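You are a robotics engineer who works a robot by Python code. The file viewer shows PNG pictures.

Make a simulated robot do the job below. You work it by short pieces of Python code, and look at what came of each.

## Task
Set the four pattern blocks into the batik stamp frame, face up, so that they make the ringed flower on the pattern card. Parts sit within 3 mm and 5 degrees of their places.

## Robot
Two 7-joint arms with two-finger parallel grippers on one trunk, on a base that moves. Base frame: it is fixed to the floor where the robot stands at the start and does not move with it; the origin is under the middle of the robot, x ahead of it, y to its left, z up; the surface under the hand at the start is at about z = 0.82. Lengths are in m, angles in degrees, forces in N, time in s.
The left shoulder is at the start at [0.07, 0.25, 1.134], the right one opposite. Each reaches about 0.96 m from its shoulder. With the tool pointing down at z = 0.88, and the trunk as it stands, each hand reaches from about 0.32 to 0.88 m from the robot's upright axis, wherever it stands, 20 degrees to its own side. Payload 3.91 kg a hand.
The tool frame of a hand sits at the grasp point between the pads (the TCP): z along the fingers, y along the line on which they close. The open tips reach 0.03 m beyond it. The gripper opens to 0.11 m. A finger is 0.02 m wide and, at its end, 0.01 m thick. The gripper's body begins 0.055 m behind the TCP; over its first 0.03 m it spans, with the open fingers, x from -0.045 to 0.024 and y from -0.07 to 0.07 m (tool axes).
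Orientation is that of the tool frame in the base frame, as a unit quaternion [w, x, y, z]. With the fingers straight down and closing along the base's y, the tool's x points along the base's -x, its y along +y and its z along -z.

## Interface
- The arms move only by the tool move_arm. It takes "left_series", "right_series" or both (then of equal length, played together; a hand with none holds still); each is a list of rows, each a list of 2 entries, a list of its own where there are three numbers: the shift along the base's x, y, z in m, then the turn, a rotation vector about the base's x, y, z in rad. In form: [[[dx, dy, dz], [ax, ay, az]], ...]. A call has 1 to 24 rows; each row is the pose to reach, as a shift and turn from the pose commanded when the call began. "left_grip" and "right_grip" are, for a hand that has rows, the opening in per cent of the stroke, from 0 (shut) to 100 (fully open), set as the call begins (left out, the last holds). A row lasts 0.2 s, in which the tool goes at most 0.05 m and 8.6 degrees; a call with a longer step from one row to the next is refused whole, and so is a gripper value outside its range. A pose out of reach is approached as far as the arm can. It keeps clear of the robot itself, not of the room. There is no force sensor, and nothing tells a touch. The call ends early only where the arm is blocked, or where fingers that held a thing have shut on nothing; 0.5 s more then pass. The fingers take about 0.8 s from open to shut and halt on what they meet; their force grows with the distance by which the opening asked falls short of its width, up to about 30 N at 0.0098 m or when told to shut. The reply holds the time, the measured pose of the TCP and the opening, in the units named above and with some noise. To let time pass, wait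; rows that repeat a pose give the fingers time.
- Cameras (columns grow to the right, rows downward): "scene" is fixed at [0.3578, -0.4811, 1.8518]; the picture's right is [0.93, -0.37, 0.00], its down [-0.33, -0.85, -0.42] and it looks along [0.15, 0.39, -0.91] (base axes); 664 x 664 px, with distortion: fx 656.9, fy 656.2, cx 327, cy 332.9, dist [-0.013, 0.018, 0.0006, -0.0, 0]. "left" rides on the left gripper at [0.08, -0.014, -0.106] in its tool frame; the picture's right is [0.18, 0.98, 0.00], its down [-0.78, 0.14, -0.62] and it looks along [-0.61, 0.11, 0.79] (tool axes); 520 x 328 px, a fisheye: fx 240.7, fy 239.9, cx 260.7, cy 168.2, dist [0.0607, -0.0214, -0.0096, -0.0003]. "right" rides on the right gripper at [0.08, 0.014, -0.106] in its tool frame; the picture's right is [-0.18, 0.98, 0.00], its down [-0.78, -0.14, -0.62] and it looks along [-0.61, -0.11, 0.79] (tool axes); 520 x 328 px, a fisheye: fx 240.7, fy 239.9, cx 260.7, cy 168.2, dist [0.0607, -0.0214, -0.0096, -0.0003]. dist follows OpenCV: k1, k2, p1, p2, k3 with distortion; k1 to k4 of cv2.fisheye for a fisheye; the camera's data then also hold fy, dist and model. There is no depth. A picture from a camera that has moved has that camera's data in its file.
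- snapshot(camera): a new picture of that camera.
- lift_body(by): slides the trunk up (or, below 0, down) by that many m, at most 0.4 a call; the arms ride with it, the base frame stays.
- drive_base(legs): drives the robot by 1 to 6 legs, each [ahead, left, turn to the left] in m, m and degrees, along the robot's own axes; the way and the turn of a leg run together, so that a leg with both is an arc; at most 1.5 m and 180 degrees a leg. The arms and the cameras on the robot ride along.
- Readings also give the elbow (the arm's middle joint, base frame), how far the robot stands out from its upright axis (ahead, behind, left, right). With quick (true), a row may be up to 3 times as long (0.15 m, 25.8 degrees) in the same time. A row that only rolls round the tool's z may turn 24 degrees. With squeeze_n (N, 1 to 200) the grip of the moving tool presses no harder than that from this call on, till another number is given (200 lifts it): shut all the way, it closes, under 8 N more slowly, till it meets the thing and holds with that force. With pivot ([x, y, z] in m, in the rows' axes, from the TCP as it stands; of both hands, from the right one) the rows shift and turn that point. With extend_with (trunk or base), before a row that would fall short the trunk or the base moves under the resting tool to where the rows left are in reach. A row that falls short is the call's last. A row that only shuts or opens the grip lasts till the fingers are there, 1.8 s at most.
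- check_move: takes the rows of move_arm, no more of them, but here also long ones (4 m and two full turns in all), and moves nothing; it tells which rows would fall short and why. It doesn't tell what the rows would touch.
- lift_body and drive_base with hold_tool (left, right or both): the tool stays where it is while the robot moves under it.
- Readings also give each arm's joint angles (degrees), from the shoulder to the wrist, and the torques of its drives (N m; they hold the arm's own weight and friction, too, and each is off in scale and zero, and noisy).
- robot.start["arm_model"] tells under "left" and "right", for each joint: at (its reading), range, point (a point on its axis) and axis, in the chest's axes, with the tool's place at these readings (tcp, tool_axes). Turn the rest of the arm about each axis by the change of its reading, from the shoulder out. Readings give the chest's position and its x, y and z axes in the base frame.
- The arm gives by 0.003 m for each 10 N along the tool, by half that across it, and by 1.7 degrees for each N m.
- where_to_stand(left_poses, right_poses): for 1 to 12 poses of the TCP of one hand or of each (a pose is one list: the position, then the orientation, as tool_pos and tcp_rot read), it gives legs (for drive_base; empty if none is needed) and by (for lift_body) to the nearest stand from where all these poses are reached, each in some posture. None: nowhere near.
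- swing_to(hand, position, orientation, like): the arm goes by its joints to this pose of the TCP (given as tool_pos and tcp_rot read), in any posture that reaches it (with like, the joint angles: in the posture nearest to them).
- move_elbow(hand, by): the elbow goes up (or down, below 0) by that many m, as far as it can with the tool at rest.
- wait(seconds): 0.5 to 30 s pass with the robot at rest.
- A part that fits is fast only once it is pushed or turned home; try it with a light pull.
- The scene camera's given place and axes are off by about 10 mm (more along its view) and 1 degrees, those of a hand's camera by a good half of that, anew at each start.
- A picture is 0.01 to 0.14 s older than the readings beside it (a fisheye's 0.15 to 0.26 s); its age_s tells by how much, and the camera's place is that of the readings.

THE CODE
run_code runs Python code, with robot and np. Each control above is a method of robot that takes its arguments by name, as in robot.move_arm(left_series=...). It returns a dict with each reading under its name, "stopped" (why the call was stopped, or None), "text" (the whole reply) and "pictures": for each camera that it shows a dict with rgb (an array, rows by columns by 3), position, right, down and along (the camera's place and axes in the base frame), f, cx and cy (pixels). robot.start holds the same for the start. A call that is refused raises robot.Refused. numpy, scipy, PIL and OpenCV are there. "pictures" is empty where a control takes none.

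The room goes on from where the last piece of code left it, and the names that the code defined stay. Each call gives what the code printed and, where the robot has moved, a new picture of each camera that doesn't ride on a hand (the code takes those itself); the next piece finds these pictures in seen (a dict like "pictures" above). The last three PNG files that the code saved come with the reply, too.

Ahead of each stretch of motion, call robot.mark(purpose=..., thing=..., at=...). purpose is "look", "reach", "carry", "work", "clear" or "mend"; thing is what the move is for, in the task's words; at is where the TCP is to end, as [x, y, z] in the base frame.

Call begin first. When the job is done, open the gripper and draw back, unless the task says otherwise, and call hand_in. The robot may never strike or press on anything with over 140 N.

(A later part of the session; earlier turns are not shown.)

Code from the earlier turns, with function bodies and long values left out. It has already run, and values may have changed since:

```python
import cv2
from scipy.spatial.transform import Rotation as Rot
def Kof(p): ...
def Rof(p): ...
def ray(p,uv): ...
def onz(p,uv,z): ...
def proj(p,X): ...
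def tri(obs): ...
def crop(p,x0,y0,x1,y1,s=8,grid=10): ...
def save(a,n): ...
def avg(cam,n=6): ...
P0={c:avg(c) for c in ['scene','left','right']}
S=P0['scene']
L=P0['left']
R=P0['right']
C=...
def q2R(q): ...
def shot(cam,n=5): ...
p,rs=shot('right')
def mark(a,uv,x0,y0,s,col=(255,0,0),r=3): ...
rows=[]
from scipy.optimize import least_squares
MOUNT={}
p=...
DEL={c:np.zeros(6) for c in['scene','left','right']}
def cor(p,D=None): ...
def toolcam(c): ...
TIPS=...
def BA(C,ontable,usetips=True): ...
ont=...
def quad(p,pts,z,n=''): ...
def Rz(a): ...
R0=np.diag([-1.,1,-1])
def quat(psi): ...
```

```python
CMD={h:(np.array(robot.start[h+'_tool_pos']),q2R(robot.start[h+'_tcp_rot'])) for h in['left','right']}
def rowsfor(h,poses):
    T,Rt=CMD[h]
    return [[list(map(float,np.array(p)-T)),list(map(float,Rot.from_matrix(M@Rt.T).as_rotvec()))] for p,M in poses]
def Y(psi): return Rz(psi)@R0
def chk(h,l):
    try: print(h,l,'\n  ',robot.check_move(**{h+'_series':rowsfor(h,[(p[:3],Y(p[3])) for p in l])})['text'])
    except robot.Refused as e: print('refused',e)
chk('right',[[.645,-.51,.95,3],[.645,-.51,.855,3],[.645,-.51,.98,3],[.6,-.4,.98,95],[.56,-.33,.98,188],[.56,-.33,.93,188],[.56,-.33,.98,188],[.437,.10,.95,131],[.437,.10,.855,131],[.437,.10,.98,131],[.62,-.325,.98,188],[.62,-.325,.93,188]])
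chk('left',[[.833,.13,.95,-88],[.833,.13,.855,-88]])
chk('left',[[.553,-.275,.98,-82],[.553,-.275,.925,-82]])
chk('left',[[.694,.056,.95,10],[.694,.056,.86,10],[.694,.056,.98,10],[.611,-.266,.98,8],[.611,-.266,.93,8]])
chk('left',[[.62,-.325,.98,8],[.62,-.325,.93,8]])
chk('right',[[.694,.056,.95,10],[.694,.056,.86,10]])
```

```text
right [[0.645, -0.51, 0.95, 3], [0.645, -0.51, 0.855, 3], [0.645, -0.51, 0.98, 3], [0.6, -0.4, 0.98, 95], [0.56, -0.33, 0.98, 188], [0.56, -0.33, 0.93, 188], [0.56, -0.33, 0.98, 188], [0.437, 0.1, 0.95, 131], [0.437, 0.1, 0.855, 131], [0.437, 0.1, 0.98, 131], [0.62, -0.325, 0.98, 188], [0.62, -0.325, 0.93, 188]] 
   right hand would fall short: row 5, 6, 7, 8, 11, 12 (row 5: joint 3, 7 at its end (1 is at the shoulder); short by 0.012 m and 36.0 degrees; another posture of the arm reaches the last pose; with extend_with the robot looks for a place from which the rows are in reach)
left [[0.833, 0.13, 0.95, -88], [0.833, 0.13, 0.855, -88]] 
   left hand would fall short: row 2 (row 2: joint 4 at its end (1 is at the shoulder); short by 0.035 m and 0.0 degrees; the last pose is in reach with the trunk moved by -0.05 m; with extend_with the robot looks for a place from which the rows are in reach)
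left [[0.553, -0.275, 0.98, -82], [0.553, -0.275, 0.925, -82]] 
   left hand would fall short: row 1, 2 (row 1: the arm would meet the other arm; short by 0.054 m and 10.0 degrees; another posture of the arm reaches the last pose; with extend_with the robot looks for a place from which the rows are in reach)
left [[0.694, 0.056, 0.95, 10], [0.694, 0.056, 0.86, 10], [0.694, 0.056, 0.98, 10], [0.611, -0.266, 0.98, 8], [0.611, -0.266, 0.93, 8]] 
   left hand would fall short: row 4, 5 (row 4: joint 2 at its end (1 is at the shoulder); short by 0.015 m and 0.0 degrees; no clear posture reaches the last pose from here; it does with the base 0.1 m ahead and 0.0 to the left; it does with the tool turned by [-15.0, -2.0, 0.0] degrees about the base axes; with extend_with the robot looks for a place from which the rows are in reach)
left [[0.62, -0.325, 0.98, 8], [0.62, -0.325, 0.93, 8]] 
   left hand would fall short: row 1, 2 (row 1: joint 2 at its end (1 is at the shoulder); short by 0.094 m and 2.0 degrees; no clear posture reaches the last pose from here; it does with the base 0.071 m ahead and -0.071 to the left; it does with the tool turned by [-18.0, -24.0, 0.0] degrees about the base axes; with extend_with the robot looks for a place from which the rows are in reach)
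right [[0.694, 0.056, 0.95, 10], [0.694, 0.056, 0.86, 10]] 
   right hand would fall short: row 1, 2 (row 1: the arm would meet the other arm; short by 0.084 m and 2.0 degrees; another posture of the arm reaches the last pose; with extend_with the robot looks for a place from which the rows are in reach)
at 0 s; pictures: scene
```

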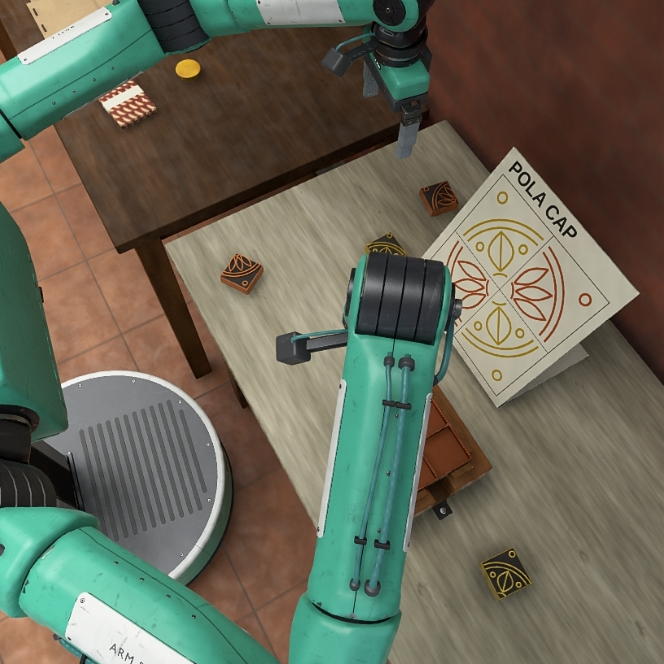

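```python
def wts(**k): print({a:[p[:3] for p in v] for a,v in k.items()},robot.where_to_stand(**k)['text'].replace('\n',' '))
wts(left_poses=[[.833,.13,.855]+quat(-88)])
wts(left_poses=[[.561,-.274,.925]+quat(-82)])
wts(left_poses=[[.561,-.274,.96]+quat(-82)])
wts(right_poses=[[.694,.056,.86]+quat(10),[.645,-.51,.855]+quat(3),[.57,-.33,.98]+quat(188),[.435,.105,.855]+quat(131),[.62,-.32,.97]+quat(188)])
wts(right_poses=[[.833,.13,.855]+quat(0),[.694,.056,.86]+quat(10),[.645,-.51,.855]+quat(3),[.57,-.33,.98]+quat(188),[.435,.105,.855]+quat(131),[.62,-.32,.97]+quat(188)])
AM=robot.start['arm_model']
def fk(h,q):
    m=AM[h];M=np.eye(4);pts=[]
    for i in range(7):
        a=np.array(m['axis'][i]);a/=np.linalg.norm(a);p=np.array(m['point'][i])
        pts.append(M[:3,:3]@p+M[:3,3])
        G=np.eye(4);G[:3,:3]=Rot.from_rotvec(a*np.radians(q[i]-m['at'][i])).as_matrix();G[:3,3]=p-G[:3,:3]@p;M=M@G
    return M[:3,:3]@m['tcp']+M[:3,3],M[:3,:3]@np.array(m['tool_axes']).T,np.array(pts)
def ik(h,p,psi,chest=(0.005,0,1.135),q0=None):
    m=AM[h];lo,hi=np.array(m['range']).T;q0=np.clip(m['at'] if q0 is None else q0,lo+1,hi-1)
    def f(q):
        t,M,_=fk(h,q);return np.r_[(t+chest-p)*1e3,Rot.from_matrix(M@Y(psi).T).as_rotvec()*300,(q-q0)*.002]
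    s=least_squares(f,q0,bounds=(lo,hi));return s.x.round(0),np.linalg.norm(s.fun[:3]).round(1),(fk(h,s.x)[2][3]+chest).round(2)
for ch in[(0.005,0,1.135),(0.005,0,1.07),(0.105,-.03,1.135),(0.155,-.075,1.135)]:
    print(ch)
    for h,p,psi in[('left',(.833,.13,.855),-88),('left',(.553,-.274,.925),-82),('left',(.553,-.274,.97),-82),('left',(.611,-.266,.93),8),('right',(.694,.056,.86),10),('right',(.437,.1,.855),131),('right',(.56,-.33,.93),170)]:
        print('  ',h,p,ik(h,np.array(p),psi,ch))
```

```text
{'left_poses': [[0.833, 0.13, 0.855]]} legs: [[0.15, -0.075, 0.0]] by: 0.0
{'left_poses': [[0.561, -0.274, 0.925]]} legs: [[0.0, -0.15, 0.0]] by: 0.0
{'left_poses': [[0.561, -0.274, 0.96]]} legs: [[0.0, -0.15, 0.0]] by: 0.0
{'right_poses': [[0.694, 0.056, 0.86], [0.645, -0.51, 0.855], [0.57, -0.33, 0.98], [0.435, 0.105, 0.855], [0.62, -0.32, 0.97]]} legs: [[0.075, 0.0, 0.0]] by: 0.0
{'right_poses': [[0.833, 0.13, 0.855], [0.694, 0.056, 0.86], [0.645, -0.51, 0.855], [0.57, -0.33, 0.98], [0.435, 0.105, 0.855], [0.62, -0.32, 0.97]]} legs: [[0.075, 0.0, 0.0], [0.0, 0.0, 30.0]] by: 0.0
(0.005, 0, 1.135)
   left (0.833, 0.13, 0.855) (array([ 82.,  -6., -74.,   6.,  72., -84., -76.]), 4.8, array([0.46, 0.19, 1.09]))
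   left (0.553, -0.274, 0.925) (array([ 87., -23., -90.,  51.,  88., -89.,  -8.]), 0.4, array([0.43, 0.08, 1.12]))
   left (0.553, -0.274, 0.97) (array([ 93., -23., -90.,  51.,  93., -91.,  -8.]), 0.5, array([0.43, 0.08, 1.15]))
   left (0.611, -0.266, 0.93) (array([ 88., -23., -90.,  42.,  88., -88.,  73.]), 11.8, array([0.43, 0.08, 1.12]))
   right (0.694, 0.056, 0.86) (array([ 83.,   1., -91.,  56.,  85., -85.,  45.]), 0.0, array([ 0.47, -0.23,  1.09]))
   right (0.437, 0.1, 0.855) (array([ 82.,   5., -96., 102.,  81., -85., -33.]), 0.0, array([ 0.47, -0.27,  1.08]))
   right (0.56, -0.33, 0.93) (array([  85.,   59.,  -87.,  106.,   88.,  -90., -124.]), 0.0, array([ 0.29, -0.58,  1.12]))
(0.005, 0, 1.07)
   left (0.833, 0.13, 0.855) (array([ 87.,  -6., -74.,   6.,  74., -89., -76.]), 1.3, array([0.47, 0.19, 1.06]))
   left (0.553, -0.274, 0.925) (array([ 95., -23., -90.,  51.,  95., -91.,  -8.]), 0.9, array([0.43, 0.08, 1.1 ]))
   left (0.553, -0.274, 0.97) (array([100., -23., -90.,  50., 100., -93.,  -9.]), 2.4, array([0.42, 0.08, 1.14]))
   left (0.611, -0.266, 0.93) (array([ 95., -23., -90.,  42.,  95., -91.,  73.]), 12.5, array([0.43, 0.08, 1.1 ]))
   right (0.694, 0.056, 0.86) (array([ 87.,   1., -89.,  57.,  88., -89.,  46.]), 0.0, array([ 0.47, -0.24,  1.05]))
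   right (0.437, 0.1, 0.855) (array([ 86.,   6., -90., 104.,  86., -90., -33.]), 0.0, array([ 0.47, -0.27,  1.05]))
   right (0.56, -0.33, 0.93) (array([  88.,   59.,  -81.,  105.,   92.,  -98., -124.]), 0.0, array([ 0.29, -0.58,  1.07]))
(0.105, -0.03, 1.135)
   left (0.833, 0.13, 0.855) (array([ 77.,  22., -80.,  64.,  77., -89., -48.]), 0.0, array([0.54, 0.36, 1.06]))
   left (0.553, -0.274, 0.925) (array([ 80., -16., -83.,  77.,  79., -97.,  10.]), 0.0, array([0.55, 0.09, 1.07]))
   left (0.553, -0.274, 0.97) (array([  84.,  -16.,  -80.,   77.,   82., -100.,   10.]), 0.0, array([0.55, 0.09, 1.1 ]))
   left (0.611, -0.266, 0.93) (array([  78.,  -16.,  -78.,   69.,   74., -100.,   90.]), 0.0, array([0.54, 0.09, 1.06]))
   right (0.694, 0.056, 0.86) (array([ 81.,   5., -91.,  77.,  82., -86.,  63.]), 0.0, array([ 0.57, -0.29,  1.08]))
   right (0.437, 0.1, 0.855) (array([ 82.,  -2., -98., 111.,  80., -85., -18.]), 0.0, array([ 0.57, -0.25,  1.08]))
   right (0.56, -0.33, 0.93) (array([  85.,   66.,  -87.,  125.,   88.,  -90., -111.]), 0.0, array([ 0.35, -0.64,  1.12]))
(0.155, -0.075, 1.135)
   left (0.833, 0.13, 0.855) (array([ 75.,  33., -80.,  79.,  78., -90., -43.]), 0.0, array([0.56, 0.38, 1.05]))
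   left (0.553, -0.274, 0.925) (array([ 79., -10., -84.,  93.,  80., -98.,  19.]), 0.0, array([0.6 , 0.09, 1.06]))
   left (0.553, -0.274, 0.97) (array([  82.,  -10.,  -80.,   93.,   83., -102.,   20.]), 0.0, array([0.61, 0.09, 1.09]))
   left (0.611, -0.266, 0.93) (array([  75.,   -9.,  -78.,   86.,   75., -103.,  100.]), 0.0, array([0.6 , 0.1 , 1.04]))
   right (0.694, 0.056, 0.86) (array([ 81.,   0., -92.,  81.,  82., -87.,  71.]), 0.0, array([ 0.62, -0.31,  1.07]))
   right (0.437, 0.1, 0.855) (array([ 82., -11., -99., 108.,  80., -85., -11.]), 0.0, array([ 0.6 , -0.23,  1.08]))
   right (0.56, -0.33, 0.93) (array([  84.,   63.,  -87.,  134.,   87.,  -90., -100.]), 0.0, array([ 0.42, -0.67,  1.12]))
at 0 s; pictures: scene
```

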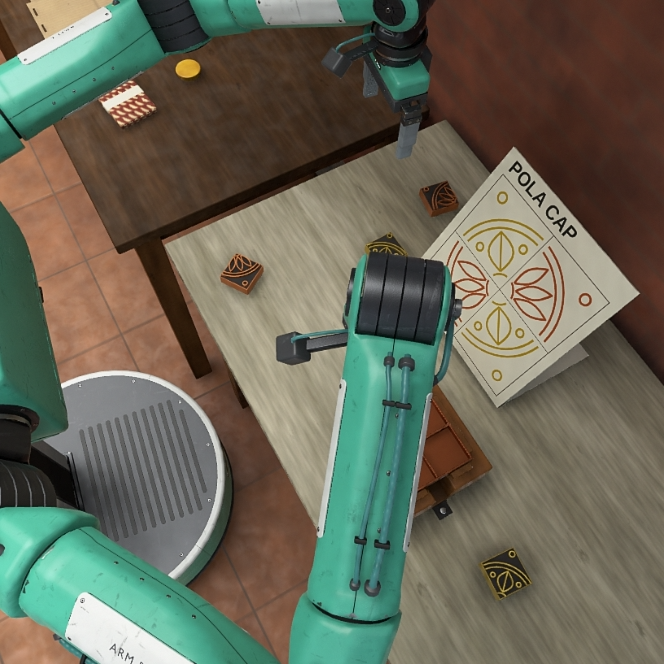

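```python
Sc=cor(S)
print('table edge',onz(Sc,[(165,243),(318,535),(395,664)],.82).round(3))
print('legs',onz(Sc,[(244,407),(203,377)],0).round(3))
rim=[(64,383),(110,371),(160,380),(200,408),(223,460),(217,520),(190,562)]
for z in(.2,.25,.3,.35):
    X=onz(Sc,rim,z);s=least_squares(lambda c:np.linalg.norm(X[:,:2]-c[:2],axis=1)-c[2],[0,0,.3]);print(z,s.x.round(3))
ch=(0.085,-.04,1.135)
for h,p,psi in[('left',(.833,.13,.855),-88),('left',(.553,-.274,.925),-82),('left',(.611,-.266,.93),8),('left',(.611,-.266,.99),8),('right',(.437,.1,.855),131),('right',(.56,-.33,.93),170)]:
        print('  ',h,p,ik(h,np.array(p),psi,ch))
save(crop(S,100,220,400,620,3,20),'a.png')
```

```text
table edge [[ 0.326  0.216  0.82 ]
 [ 0.41  -0.363  0.82 ]
 [ 0.451 -0.563  0.82 ]]
legs [[0.371 0.153 0.   ]
 [0.285 0.285 0.   ]]
0.2 [-0.017  0.015  0.298]
0.25 [-0.005  0.     0.289]
0.3 [ 0.006 -0.015  0.28 ]
0.35 [ 0.018 -0.031  0.271]
   left (0.833, 0.13, 0.855) (array([ 78.,  21., -80.,  58.,  77., -89., -52.]), 0.0, array([0.52, 0.33, 1.06]))
   left (0.553, -0.274, 0.925) (array([ 80., -14., -83.,  76.,  79., -97.,   7.]), 0.0, array([0.53, 0.09, 1.08]))
   left (0.611, -0.266, 0.93) (array([ 79., -15., -78.,  67.,  74., -99.,  88.]), 0.0, array([0.53, 0.09, 1.07]))
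   left (0.611, -0.266, 0.99) (array([  84.,  -15.,  -75.,   67.,   78., -103.,   88.]), 0.0, array([0.53, 0.09, 1.1 ]))
   right (0.437, 0.1, 0.855) (array([ 82.,  -2., -98., 107.,  80., -85., -21.]), 0.0, array([ 0.54, -0.25,  1.08]))
   right (0.56, -0.33, 0.93) (array([  85.,   63.,  -87.,  121.,   87.,  -90., -111.]), 0.0, array([ 0.35, -0.64,  1.12]))
at 0 s; pictures: a.png
```

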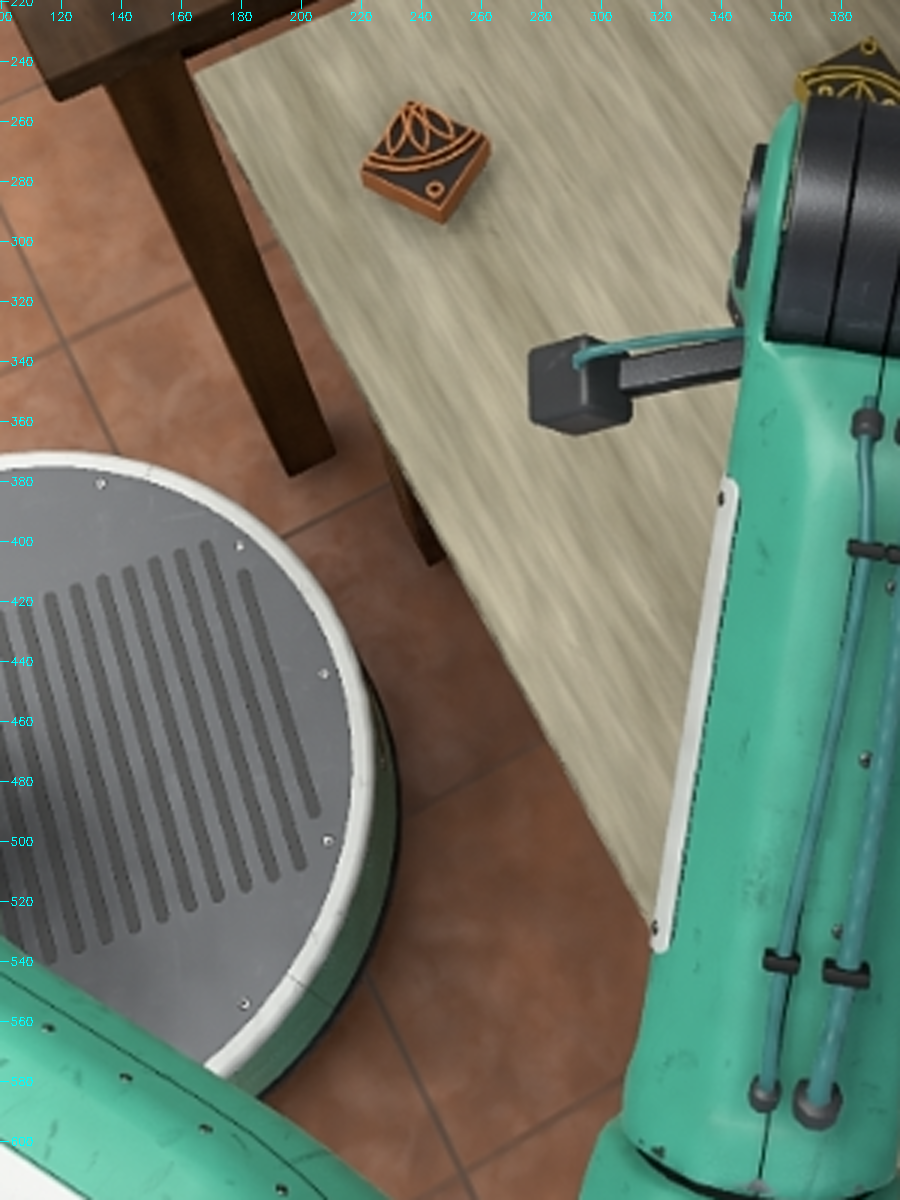

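```python
robot.mark(purpose='reach',thing='pattern blocks',at=[0.588,-0.316,1.182])
r=robot.drive_base(legs=[[0.08,-0.04,0]]);print(r['text'])
import time
time.sleep(.4)
def shot(cam,n=4):
    p=avg(cam,n);p['cam']=cam;return p
P1={c:shot(c) for c in['scene','left','right']};r1=r
for c in['left','right']:
    save(crop(P1[c],0,0,520,328,2,20),c+'.png')
    p=P1[c];T=np.array(r[c+'_tool_pos']);Rt=q2R(r[c+'_tcp_rot'])
    print(c,(Rt.T@(p['position']-T)).round(4),(Rt.T@Rof(p)).T.round(4))
```

```text
time_s: 1.6
left_tool_pos: [0.766, 0.0617, 1.1427]
left_tcp_rot: [-0.002, 0.001, 1.0, 0.002]
left_grip_width: 0.1102
left_joint angles: [95.5, 17.4, -66.3, 68.5, 85.3, -115.4, 51.1]
left_joint torques: [29.91, -1.05, 9.01, 1.12, 0.85, -0.29, -0.4]
left_elbow: [0.5318, 0.3079, 1.1777]
right_tool_pos: [0.5895, -0.316, 1.1797]
right_tcp_rot: [-0.002, 0.001, 1.0, 0.001]
right_grip_width: 0.1099
right_joint angles: [105.4, 51.9, -72.3, 106.1, 108.9, -115.2, 60.1]
right_joint torques: [26.98, -3.16, 7.59, -2.09, 0.23, -0.07, 0.12]
right_elbow: [0.4018, -0.5933, 1.2094]
trunk travel left (down, up): [-0.569, 0.371]
robot x, y, heading: [0.0789, -0.0418, 0.0]
stands out: [0.745, 0.29, 0.436, 0.635]
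chest position: [0.0864, -0.0415, 1.1335]
chest axes: [[1.0, -0.0001, -0.0055], [0.0001, 1.0, 0.0015], [0.0055, -0.0015, 1.0]]
left [ 0.0795 -0.0147 -0.1045] [[ 0.1807  0.9835  0.0003]
 [-0.7755  0.1427 -0.615 ]
 [-0.6049  0.1109  0.7885]]
right [ 0.0793  0.0136 -0.1056] [[-0.1776  0.9841 -0.0015]
 [-0.7764 -0.141  -0.6143]
 [-0.6048 -0.1079  0.7891]]
at 2 s; pictures: scene, left.png, right.png
```

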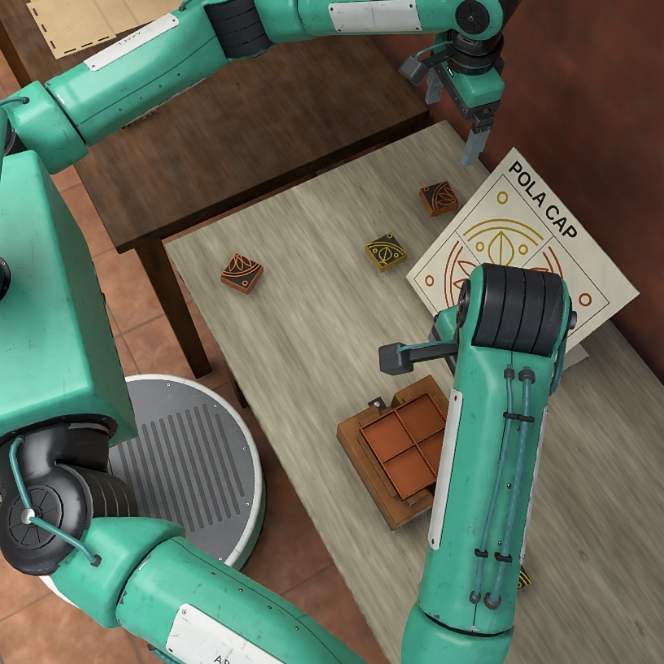

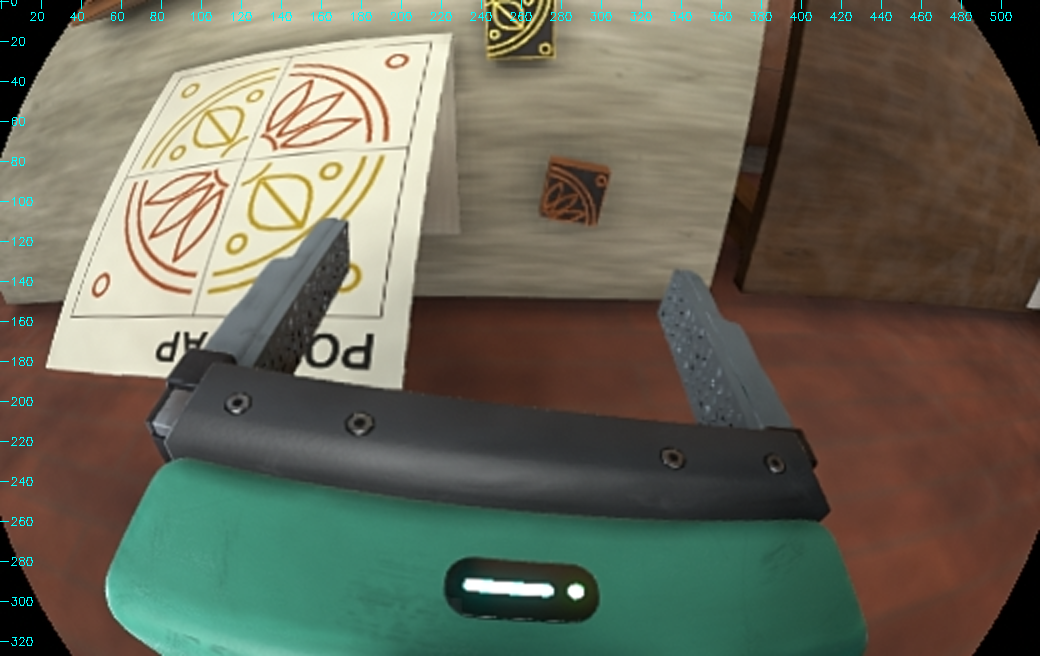

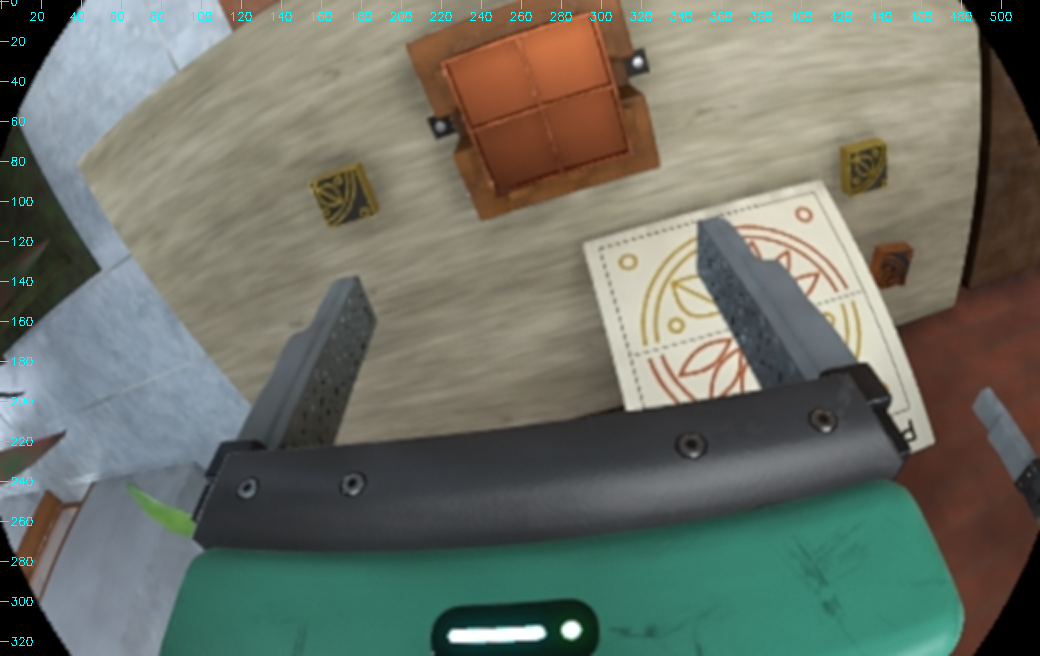

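```python
for c,s in(('left',-1),('right',1)):
    az=np.radians(10.29)*s;el=np.radians(37.96)
    al=np.array([-np.sin(el)*np.cos(az),-np.sin(el)*np.sin(az),np.cos(el)]);ri=np.array([-np.sin(az),np.cos(az),0])
    MOUNT[c]=(np.array([.0797,.0144*s,-.1057]),np.array([ri,np.cross(al,ri),al]).T)
def toolpose(p):
    m=MOUNT[p['cam']];Rt=Rof(p)@m[1].T;return p['position']-Rt@m[0],Rt
def ypr(Rt): return Rot.from_matrix(Rt@R0.T).as_euler('zyx',degrees=True).round(2)
CMD={h:[np.array(r[h+'_tool_pos']),q2R(r[h+'_tcp_rot']),0.] for h in['left','right']}
from scipy.interpolate import BSpline
def path(h,way,vmax=.042,wmax=8.0,nmin=2,n=None):
    """way: control points [x,y,z,psi]; smooth B-spline from the commanded pose to the last one"""
    T,Rt,psi=CMD[h];W=np.array([list(T)+[psi]]+[list(w) for w in way],float)
    k=min(2,len(W)-1);t=np.r_[[0]*k,np.linspace(0,1,len(W)-k+1),[1]*k]
    Q=BSpline(t,W,k)(np.linspace(0,1,600));d=np.diff(Q,axis=0)
    s=np.r_[0,np.cumsum(np.maximum(np.linalg.norm(d[:,:3],axis=1)/vmax,abs(d[:,3])/wmax)+1e-9)]
    if n is None: n=max(nmin,int(np.ceil(s[-1]+1.0)))
    w=np.ones(n)
    if n>2: w[0]=.55;w[-1]=.45
    u=np.cumsum(w)/w.sum()*s[-1]
    return np.array([np.interp(u,s,Q[:,i]) for i in range(4)]).T
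def mkrows(h,Q):
    T,Rt,psi=CMD[h];rows=[]
    for q in Q:
        v=Rot.from_matrix(Y(q[3])@Rt.T).as_rotvec()
        if abs(q[3]-psi)>170 and np.sign(v[2])!=np.sign(q[3]-psi): v=v*(1-2*np.pi/np.linalg.norm(v))
        rows.append([[float(a) for a in q[:3]-T],[float(a) for a in v]])
    return rows
LOG=[]
def play(paths,grips={},**kw):
    a={h+'_series':mkrows(h,Q) for h,Q in paths.items()};a.update({h+'_grip':g for h,g in grips.items()})
    r=robot.move_arm(**a,**kw);LOG.append(r)
    for h,Q in paths.items():
        CMD[h]=[Q[-1][:3].copy(),Y(Q[-1][3]),Q[-1][3]]
        print(h,len(Q),'rows; aim',Q[-1].round(4),'at',r[h+'_tool_pos'],ypr(q2R(r[h+'_tcp_rot'])),'grip',r[h+'_grip_width'],'\n  j',r[h+'_joint angles'],'tq',r[h+'_joint torques'],'chest',r['chest position'])
    if r['stopped']: print('STOPPED',r['stopped'],r['text'])
    return r
def go(h,way,grip=None,kw={},**k): return play({h:path(h,way,**k)},{} if grip is None else{h:grip},**kw)
robot.mark(purpose='reach',thing='yellow pattern block',at=[.645,-.5095,.862])
r=go('right',[[.64,-.50,1.04,3.4],[.645,-.5095,.92,3.4]],grip=73)
print(r['text'])
time.sleep(.4)
P2={c:shot(c) for c in['scene','right']}
for i in range(4):
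    T,Rt=toolpose(shot('right',1));print(T.round(4),ypr(Rt))
save(crop(P2['right'],0,0,520,328,2,20),'right.png')
save(crop(P2['scene'],325,365,505,540,6),'a.png')
```

```text
right 10 rows; aim [ 0.645  -0.5095  0.92    3.4   ] at [0.6433, -0.5071, 0.9226] [ 3.21 -0.   -0.11] grip 0.0801 
  j [89.9, 70.4, -92.5, 98.2, 89.3, -87.4, 24.6] tq [23.19, -1.69, 8.61, -0.21, 0.18, -0.04, 0.11] chest [0.0836, -0.0425, 1.1345]
time_s: 4.5
left_tool_pos: [0.7658, 0.0624, 1.1425]
left_tcp_rot: [-0.001, 0.001, 1.0, 0.001]
left_grip_width: 0.1102
left_joint angles: [95.4, 17.4, -66.3, 68.5, 85.3, -115.4, 51.1]
left_joint torques: [29.88, -1.89, 8.63, 1.52, 0.65, -0.19, -0.42]
left_elbow: [0.533, 0.3105, 1.1813]
right_tool_pos: [0.6433, -0.5071, 0.9226]
right_tcp_rot: [0.0, -0.028, 1.0, -0.001]
right_grip_width: 0.0801
right_joint angles: [89.9, 70.4, -92.5, 98.2, 89.3, -87.4, 24.6]
right_joint torques: [23.19, -1.69, 8.61, -0.21, 0.18, -0.04, 0.11]
right_elbow: [0.3017, -0.6607, 1.1347]
right joints allow a turn about the tool's z of: [140.0, -190.0]
trunk travel left (down, up): [-0.569, 0.371]
robot x, y, heading: [0.0787, -0.0417, 0.0]
stands out: [0.743, 0.29, 0.437, 0.692]
chest position: [0.0836, -0.0425, 1.1345]
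chest axes: [[1.0, 0.0001, -0.0041], [0.0, 1.0, 0.0014], [0.0041, -0.0014, 1.0]]
[ 0.6431 -0.5071  0.9247] [ 3.16 -0.05 -0.19]
[ 0.6431 -0.5071  0.9247] [ 3.16 -0.05 -0.19]
[ 0.6431 -0.5071  0.9247] [ 3.16 -0.05 -0.19]
[ 0.6431 -0.5071  0.9247] [ 3.16 -0.05 -0.19]
at 5 s; pictures: scene, right.png, a.png
```

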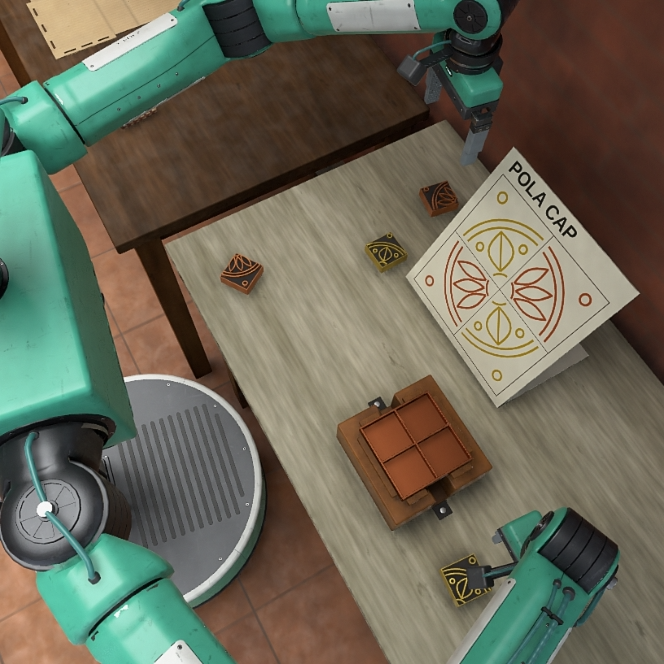

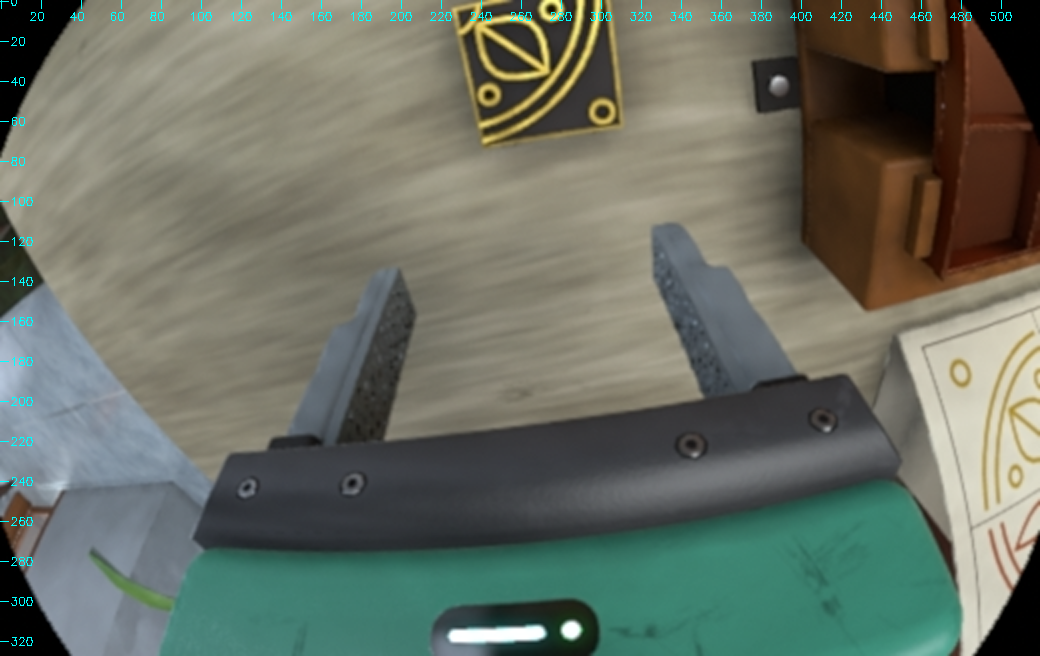

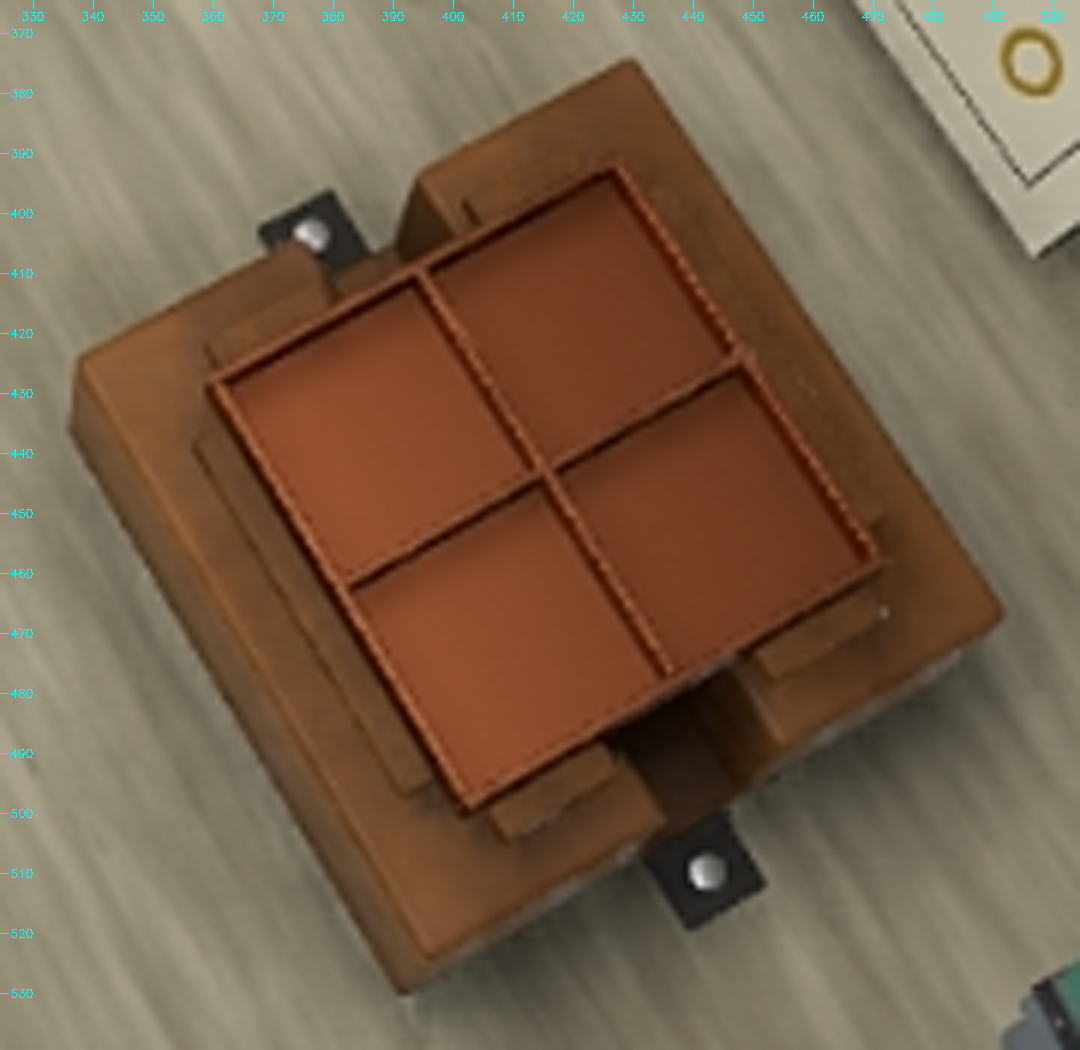

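```python
time.sleep(1.0)
P3={c:shot(c,6) for c in['scene','right']}
T,Rt=toolpose(P3['right']);print(T.round(4),ypr(Rt))
S2=P3['scene'];R2=P3['right']
save(np.vstack([crop(P2['right'],215,0,325,80,8),crop(R2,215,0,325,80,8)]),'a.png')
save(crop(R2,365,0,520,200,6),'b.png')
save(np.hstack([crop(S2,432,545,502,615,8),cv2.resize(np.abs(S2['rgb'].astype(int)-P1['scene']['rgb']).clip(0,85).astype(np.uint8)*3,(560,560))]),'c.png')
```

```text
[ 0.6431 -0.5071  0.9247] [ 3.16 -0.05 -0.19]
at 5 s; pictures: a.png, b.png, c.png
```

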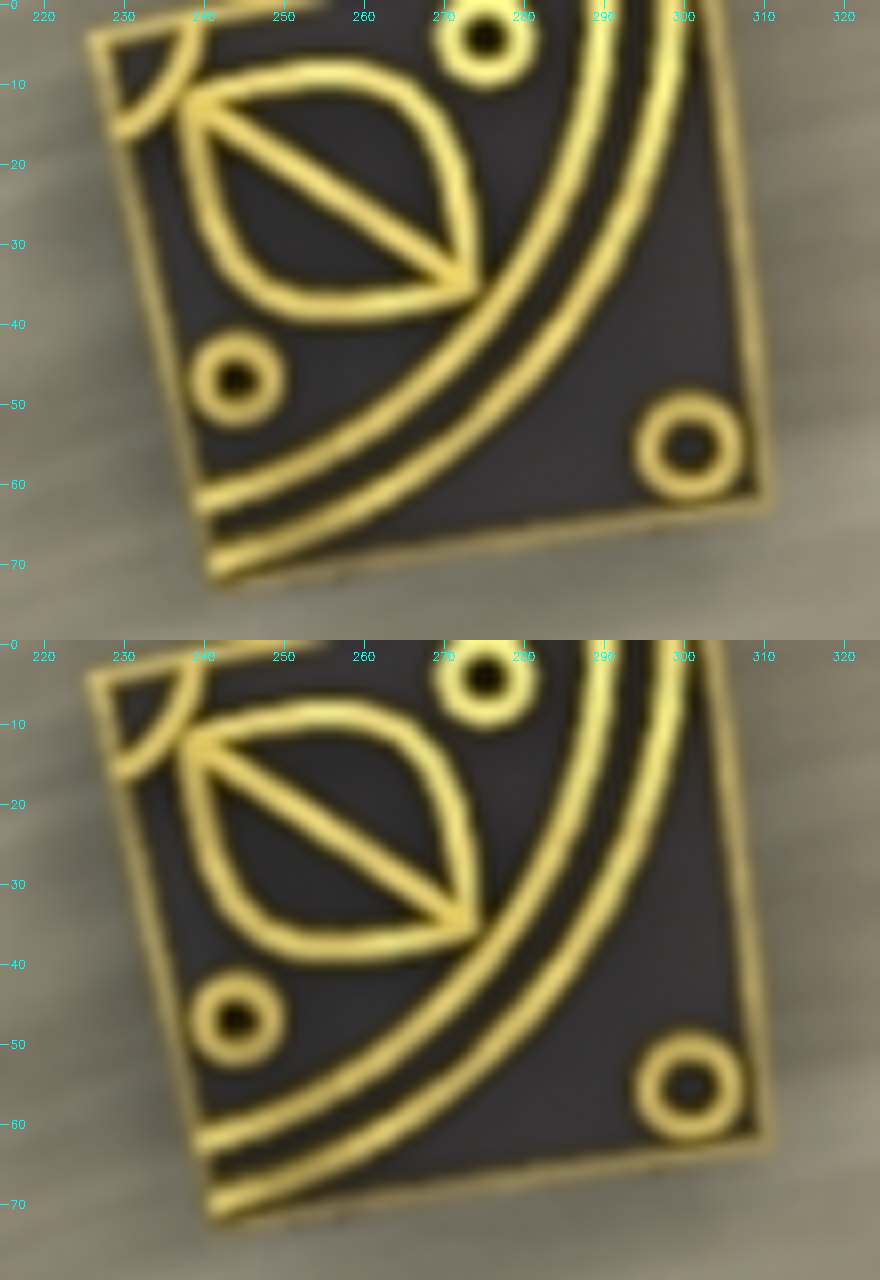

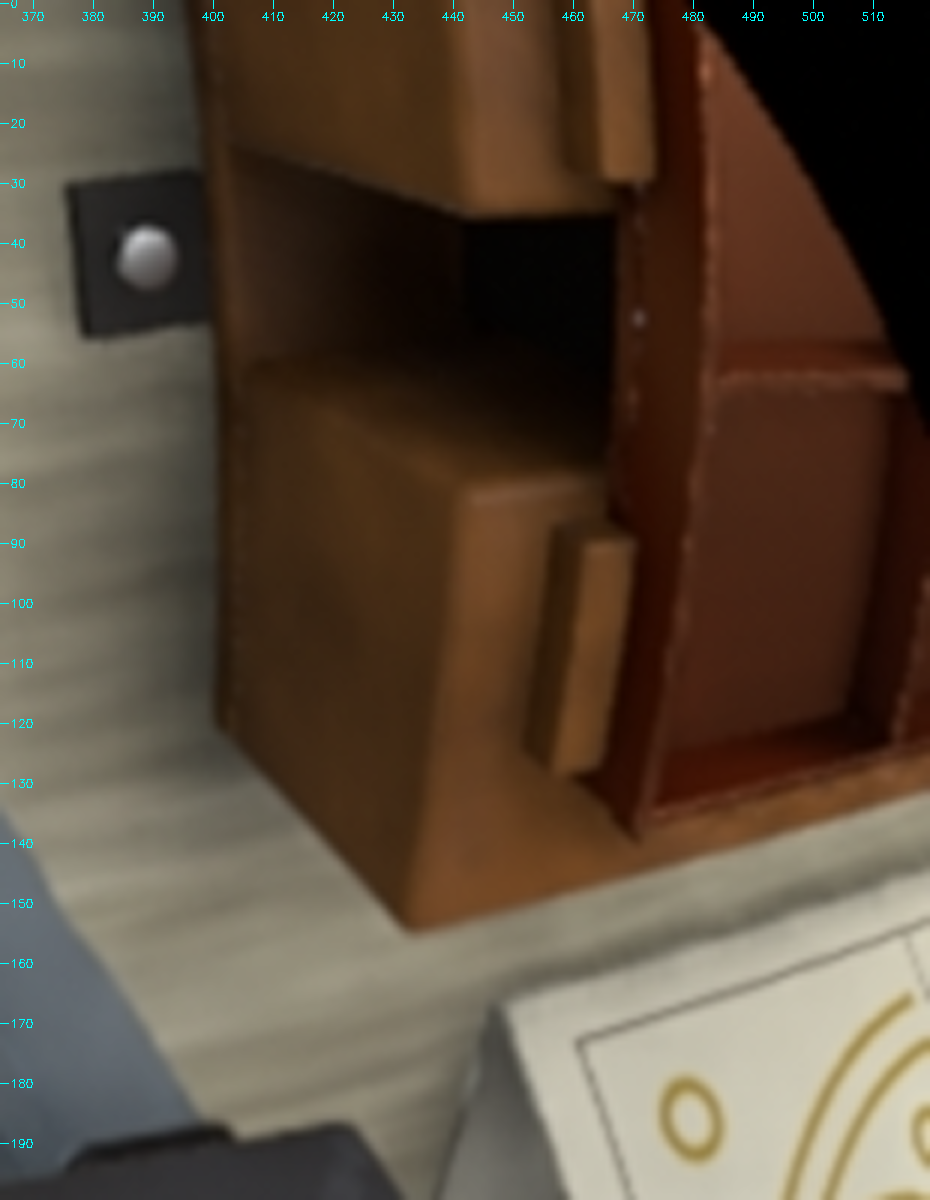

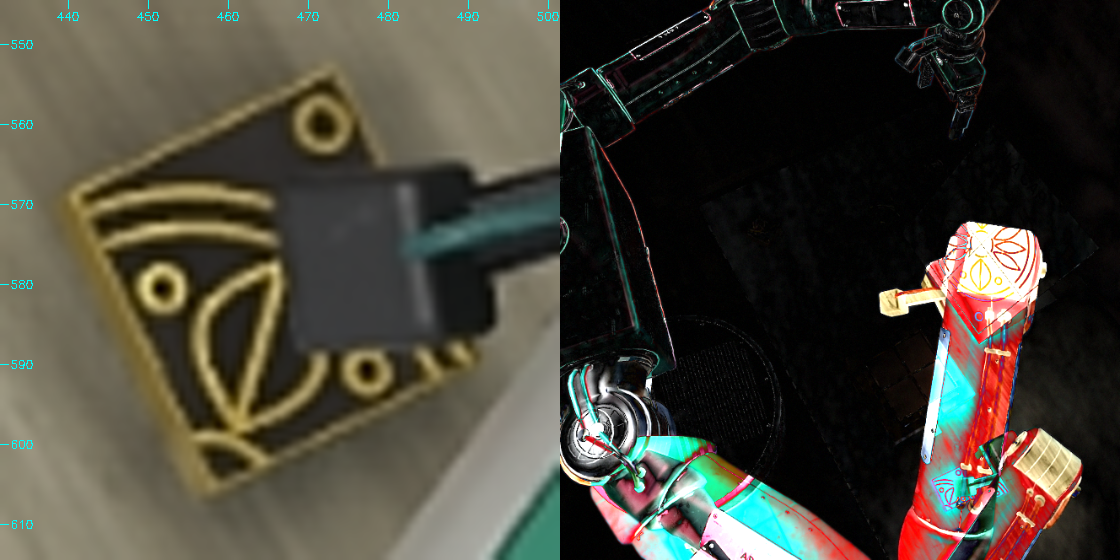

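```python
R1=P1['right'];L1=P1['left']
save(crop(R1,145,0,340,135,6),'a.png')
save(np.vstack([np.hstack([crop(L1,230,0,290,60),crop(L1,257,65,317,125)]),np.hstack([crop(R2,165,120,225,180),crop(R2,305,100,365,160)])]),'b.png')
save(np.vstack([np.hstack([crop(S2,355,222,415,282),crop(S2,400,255,460,315)]),np.hstack([crop(R1,385,62,445,122),crop(L1,175,5,235,65)])]),'c.png')
```

```text
at 5 s; pictures: a.png, b.png, c.png
```

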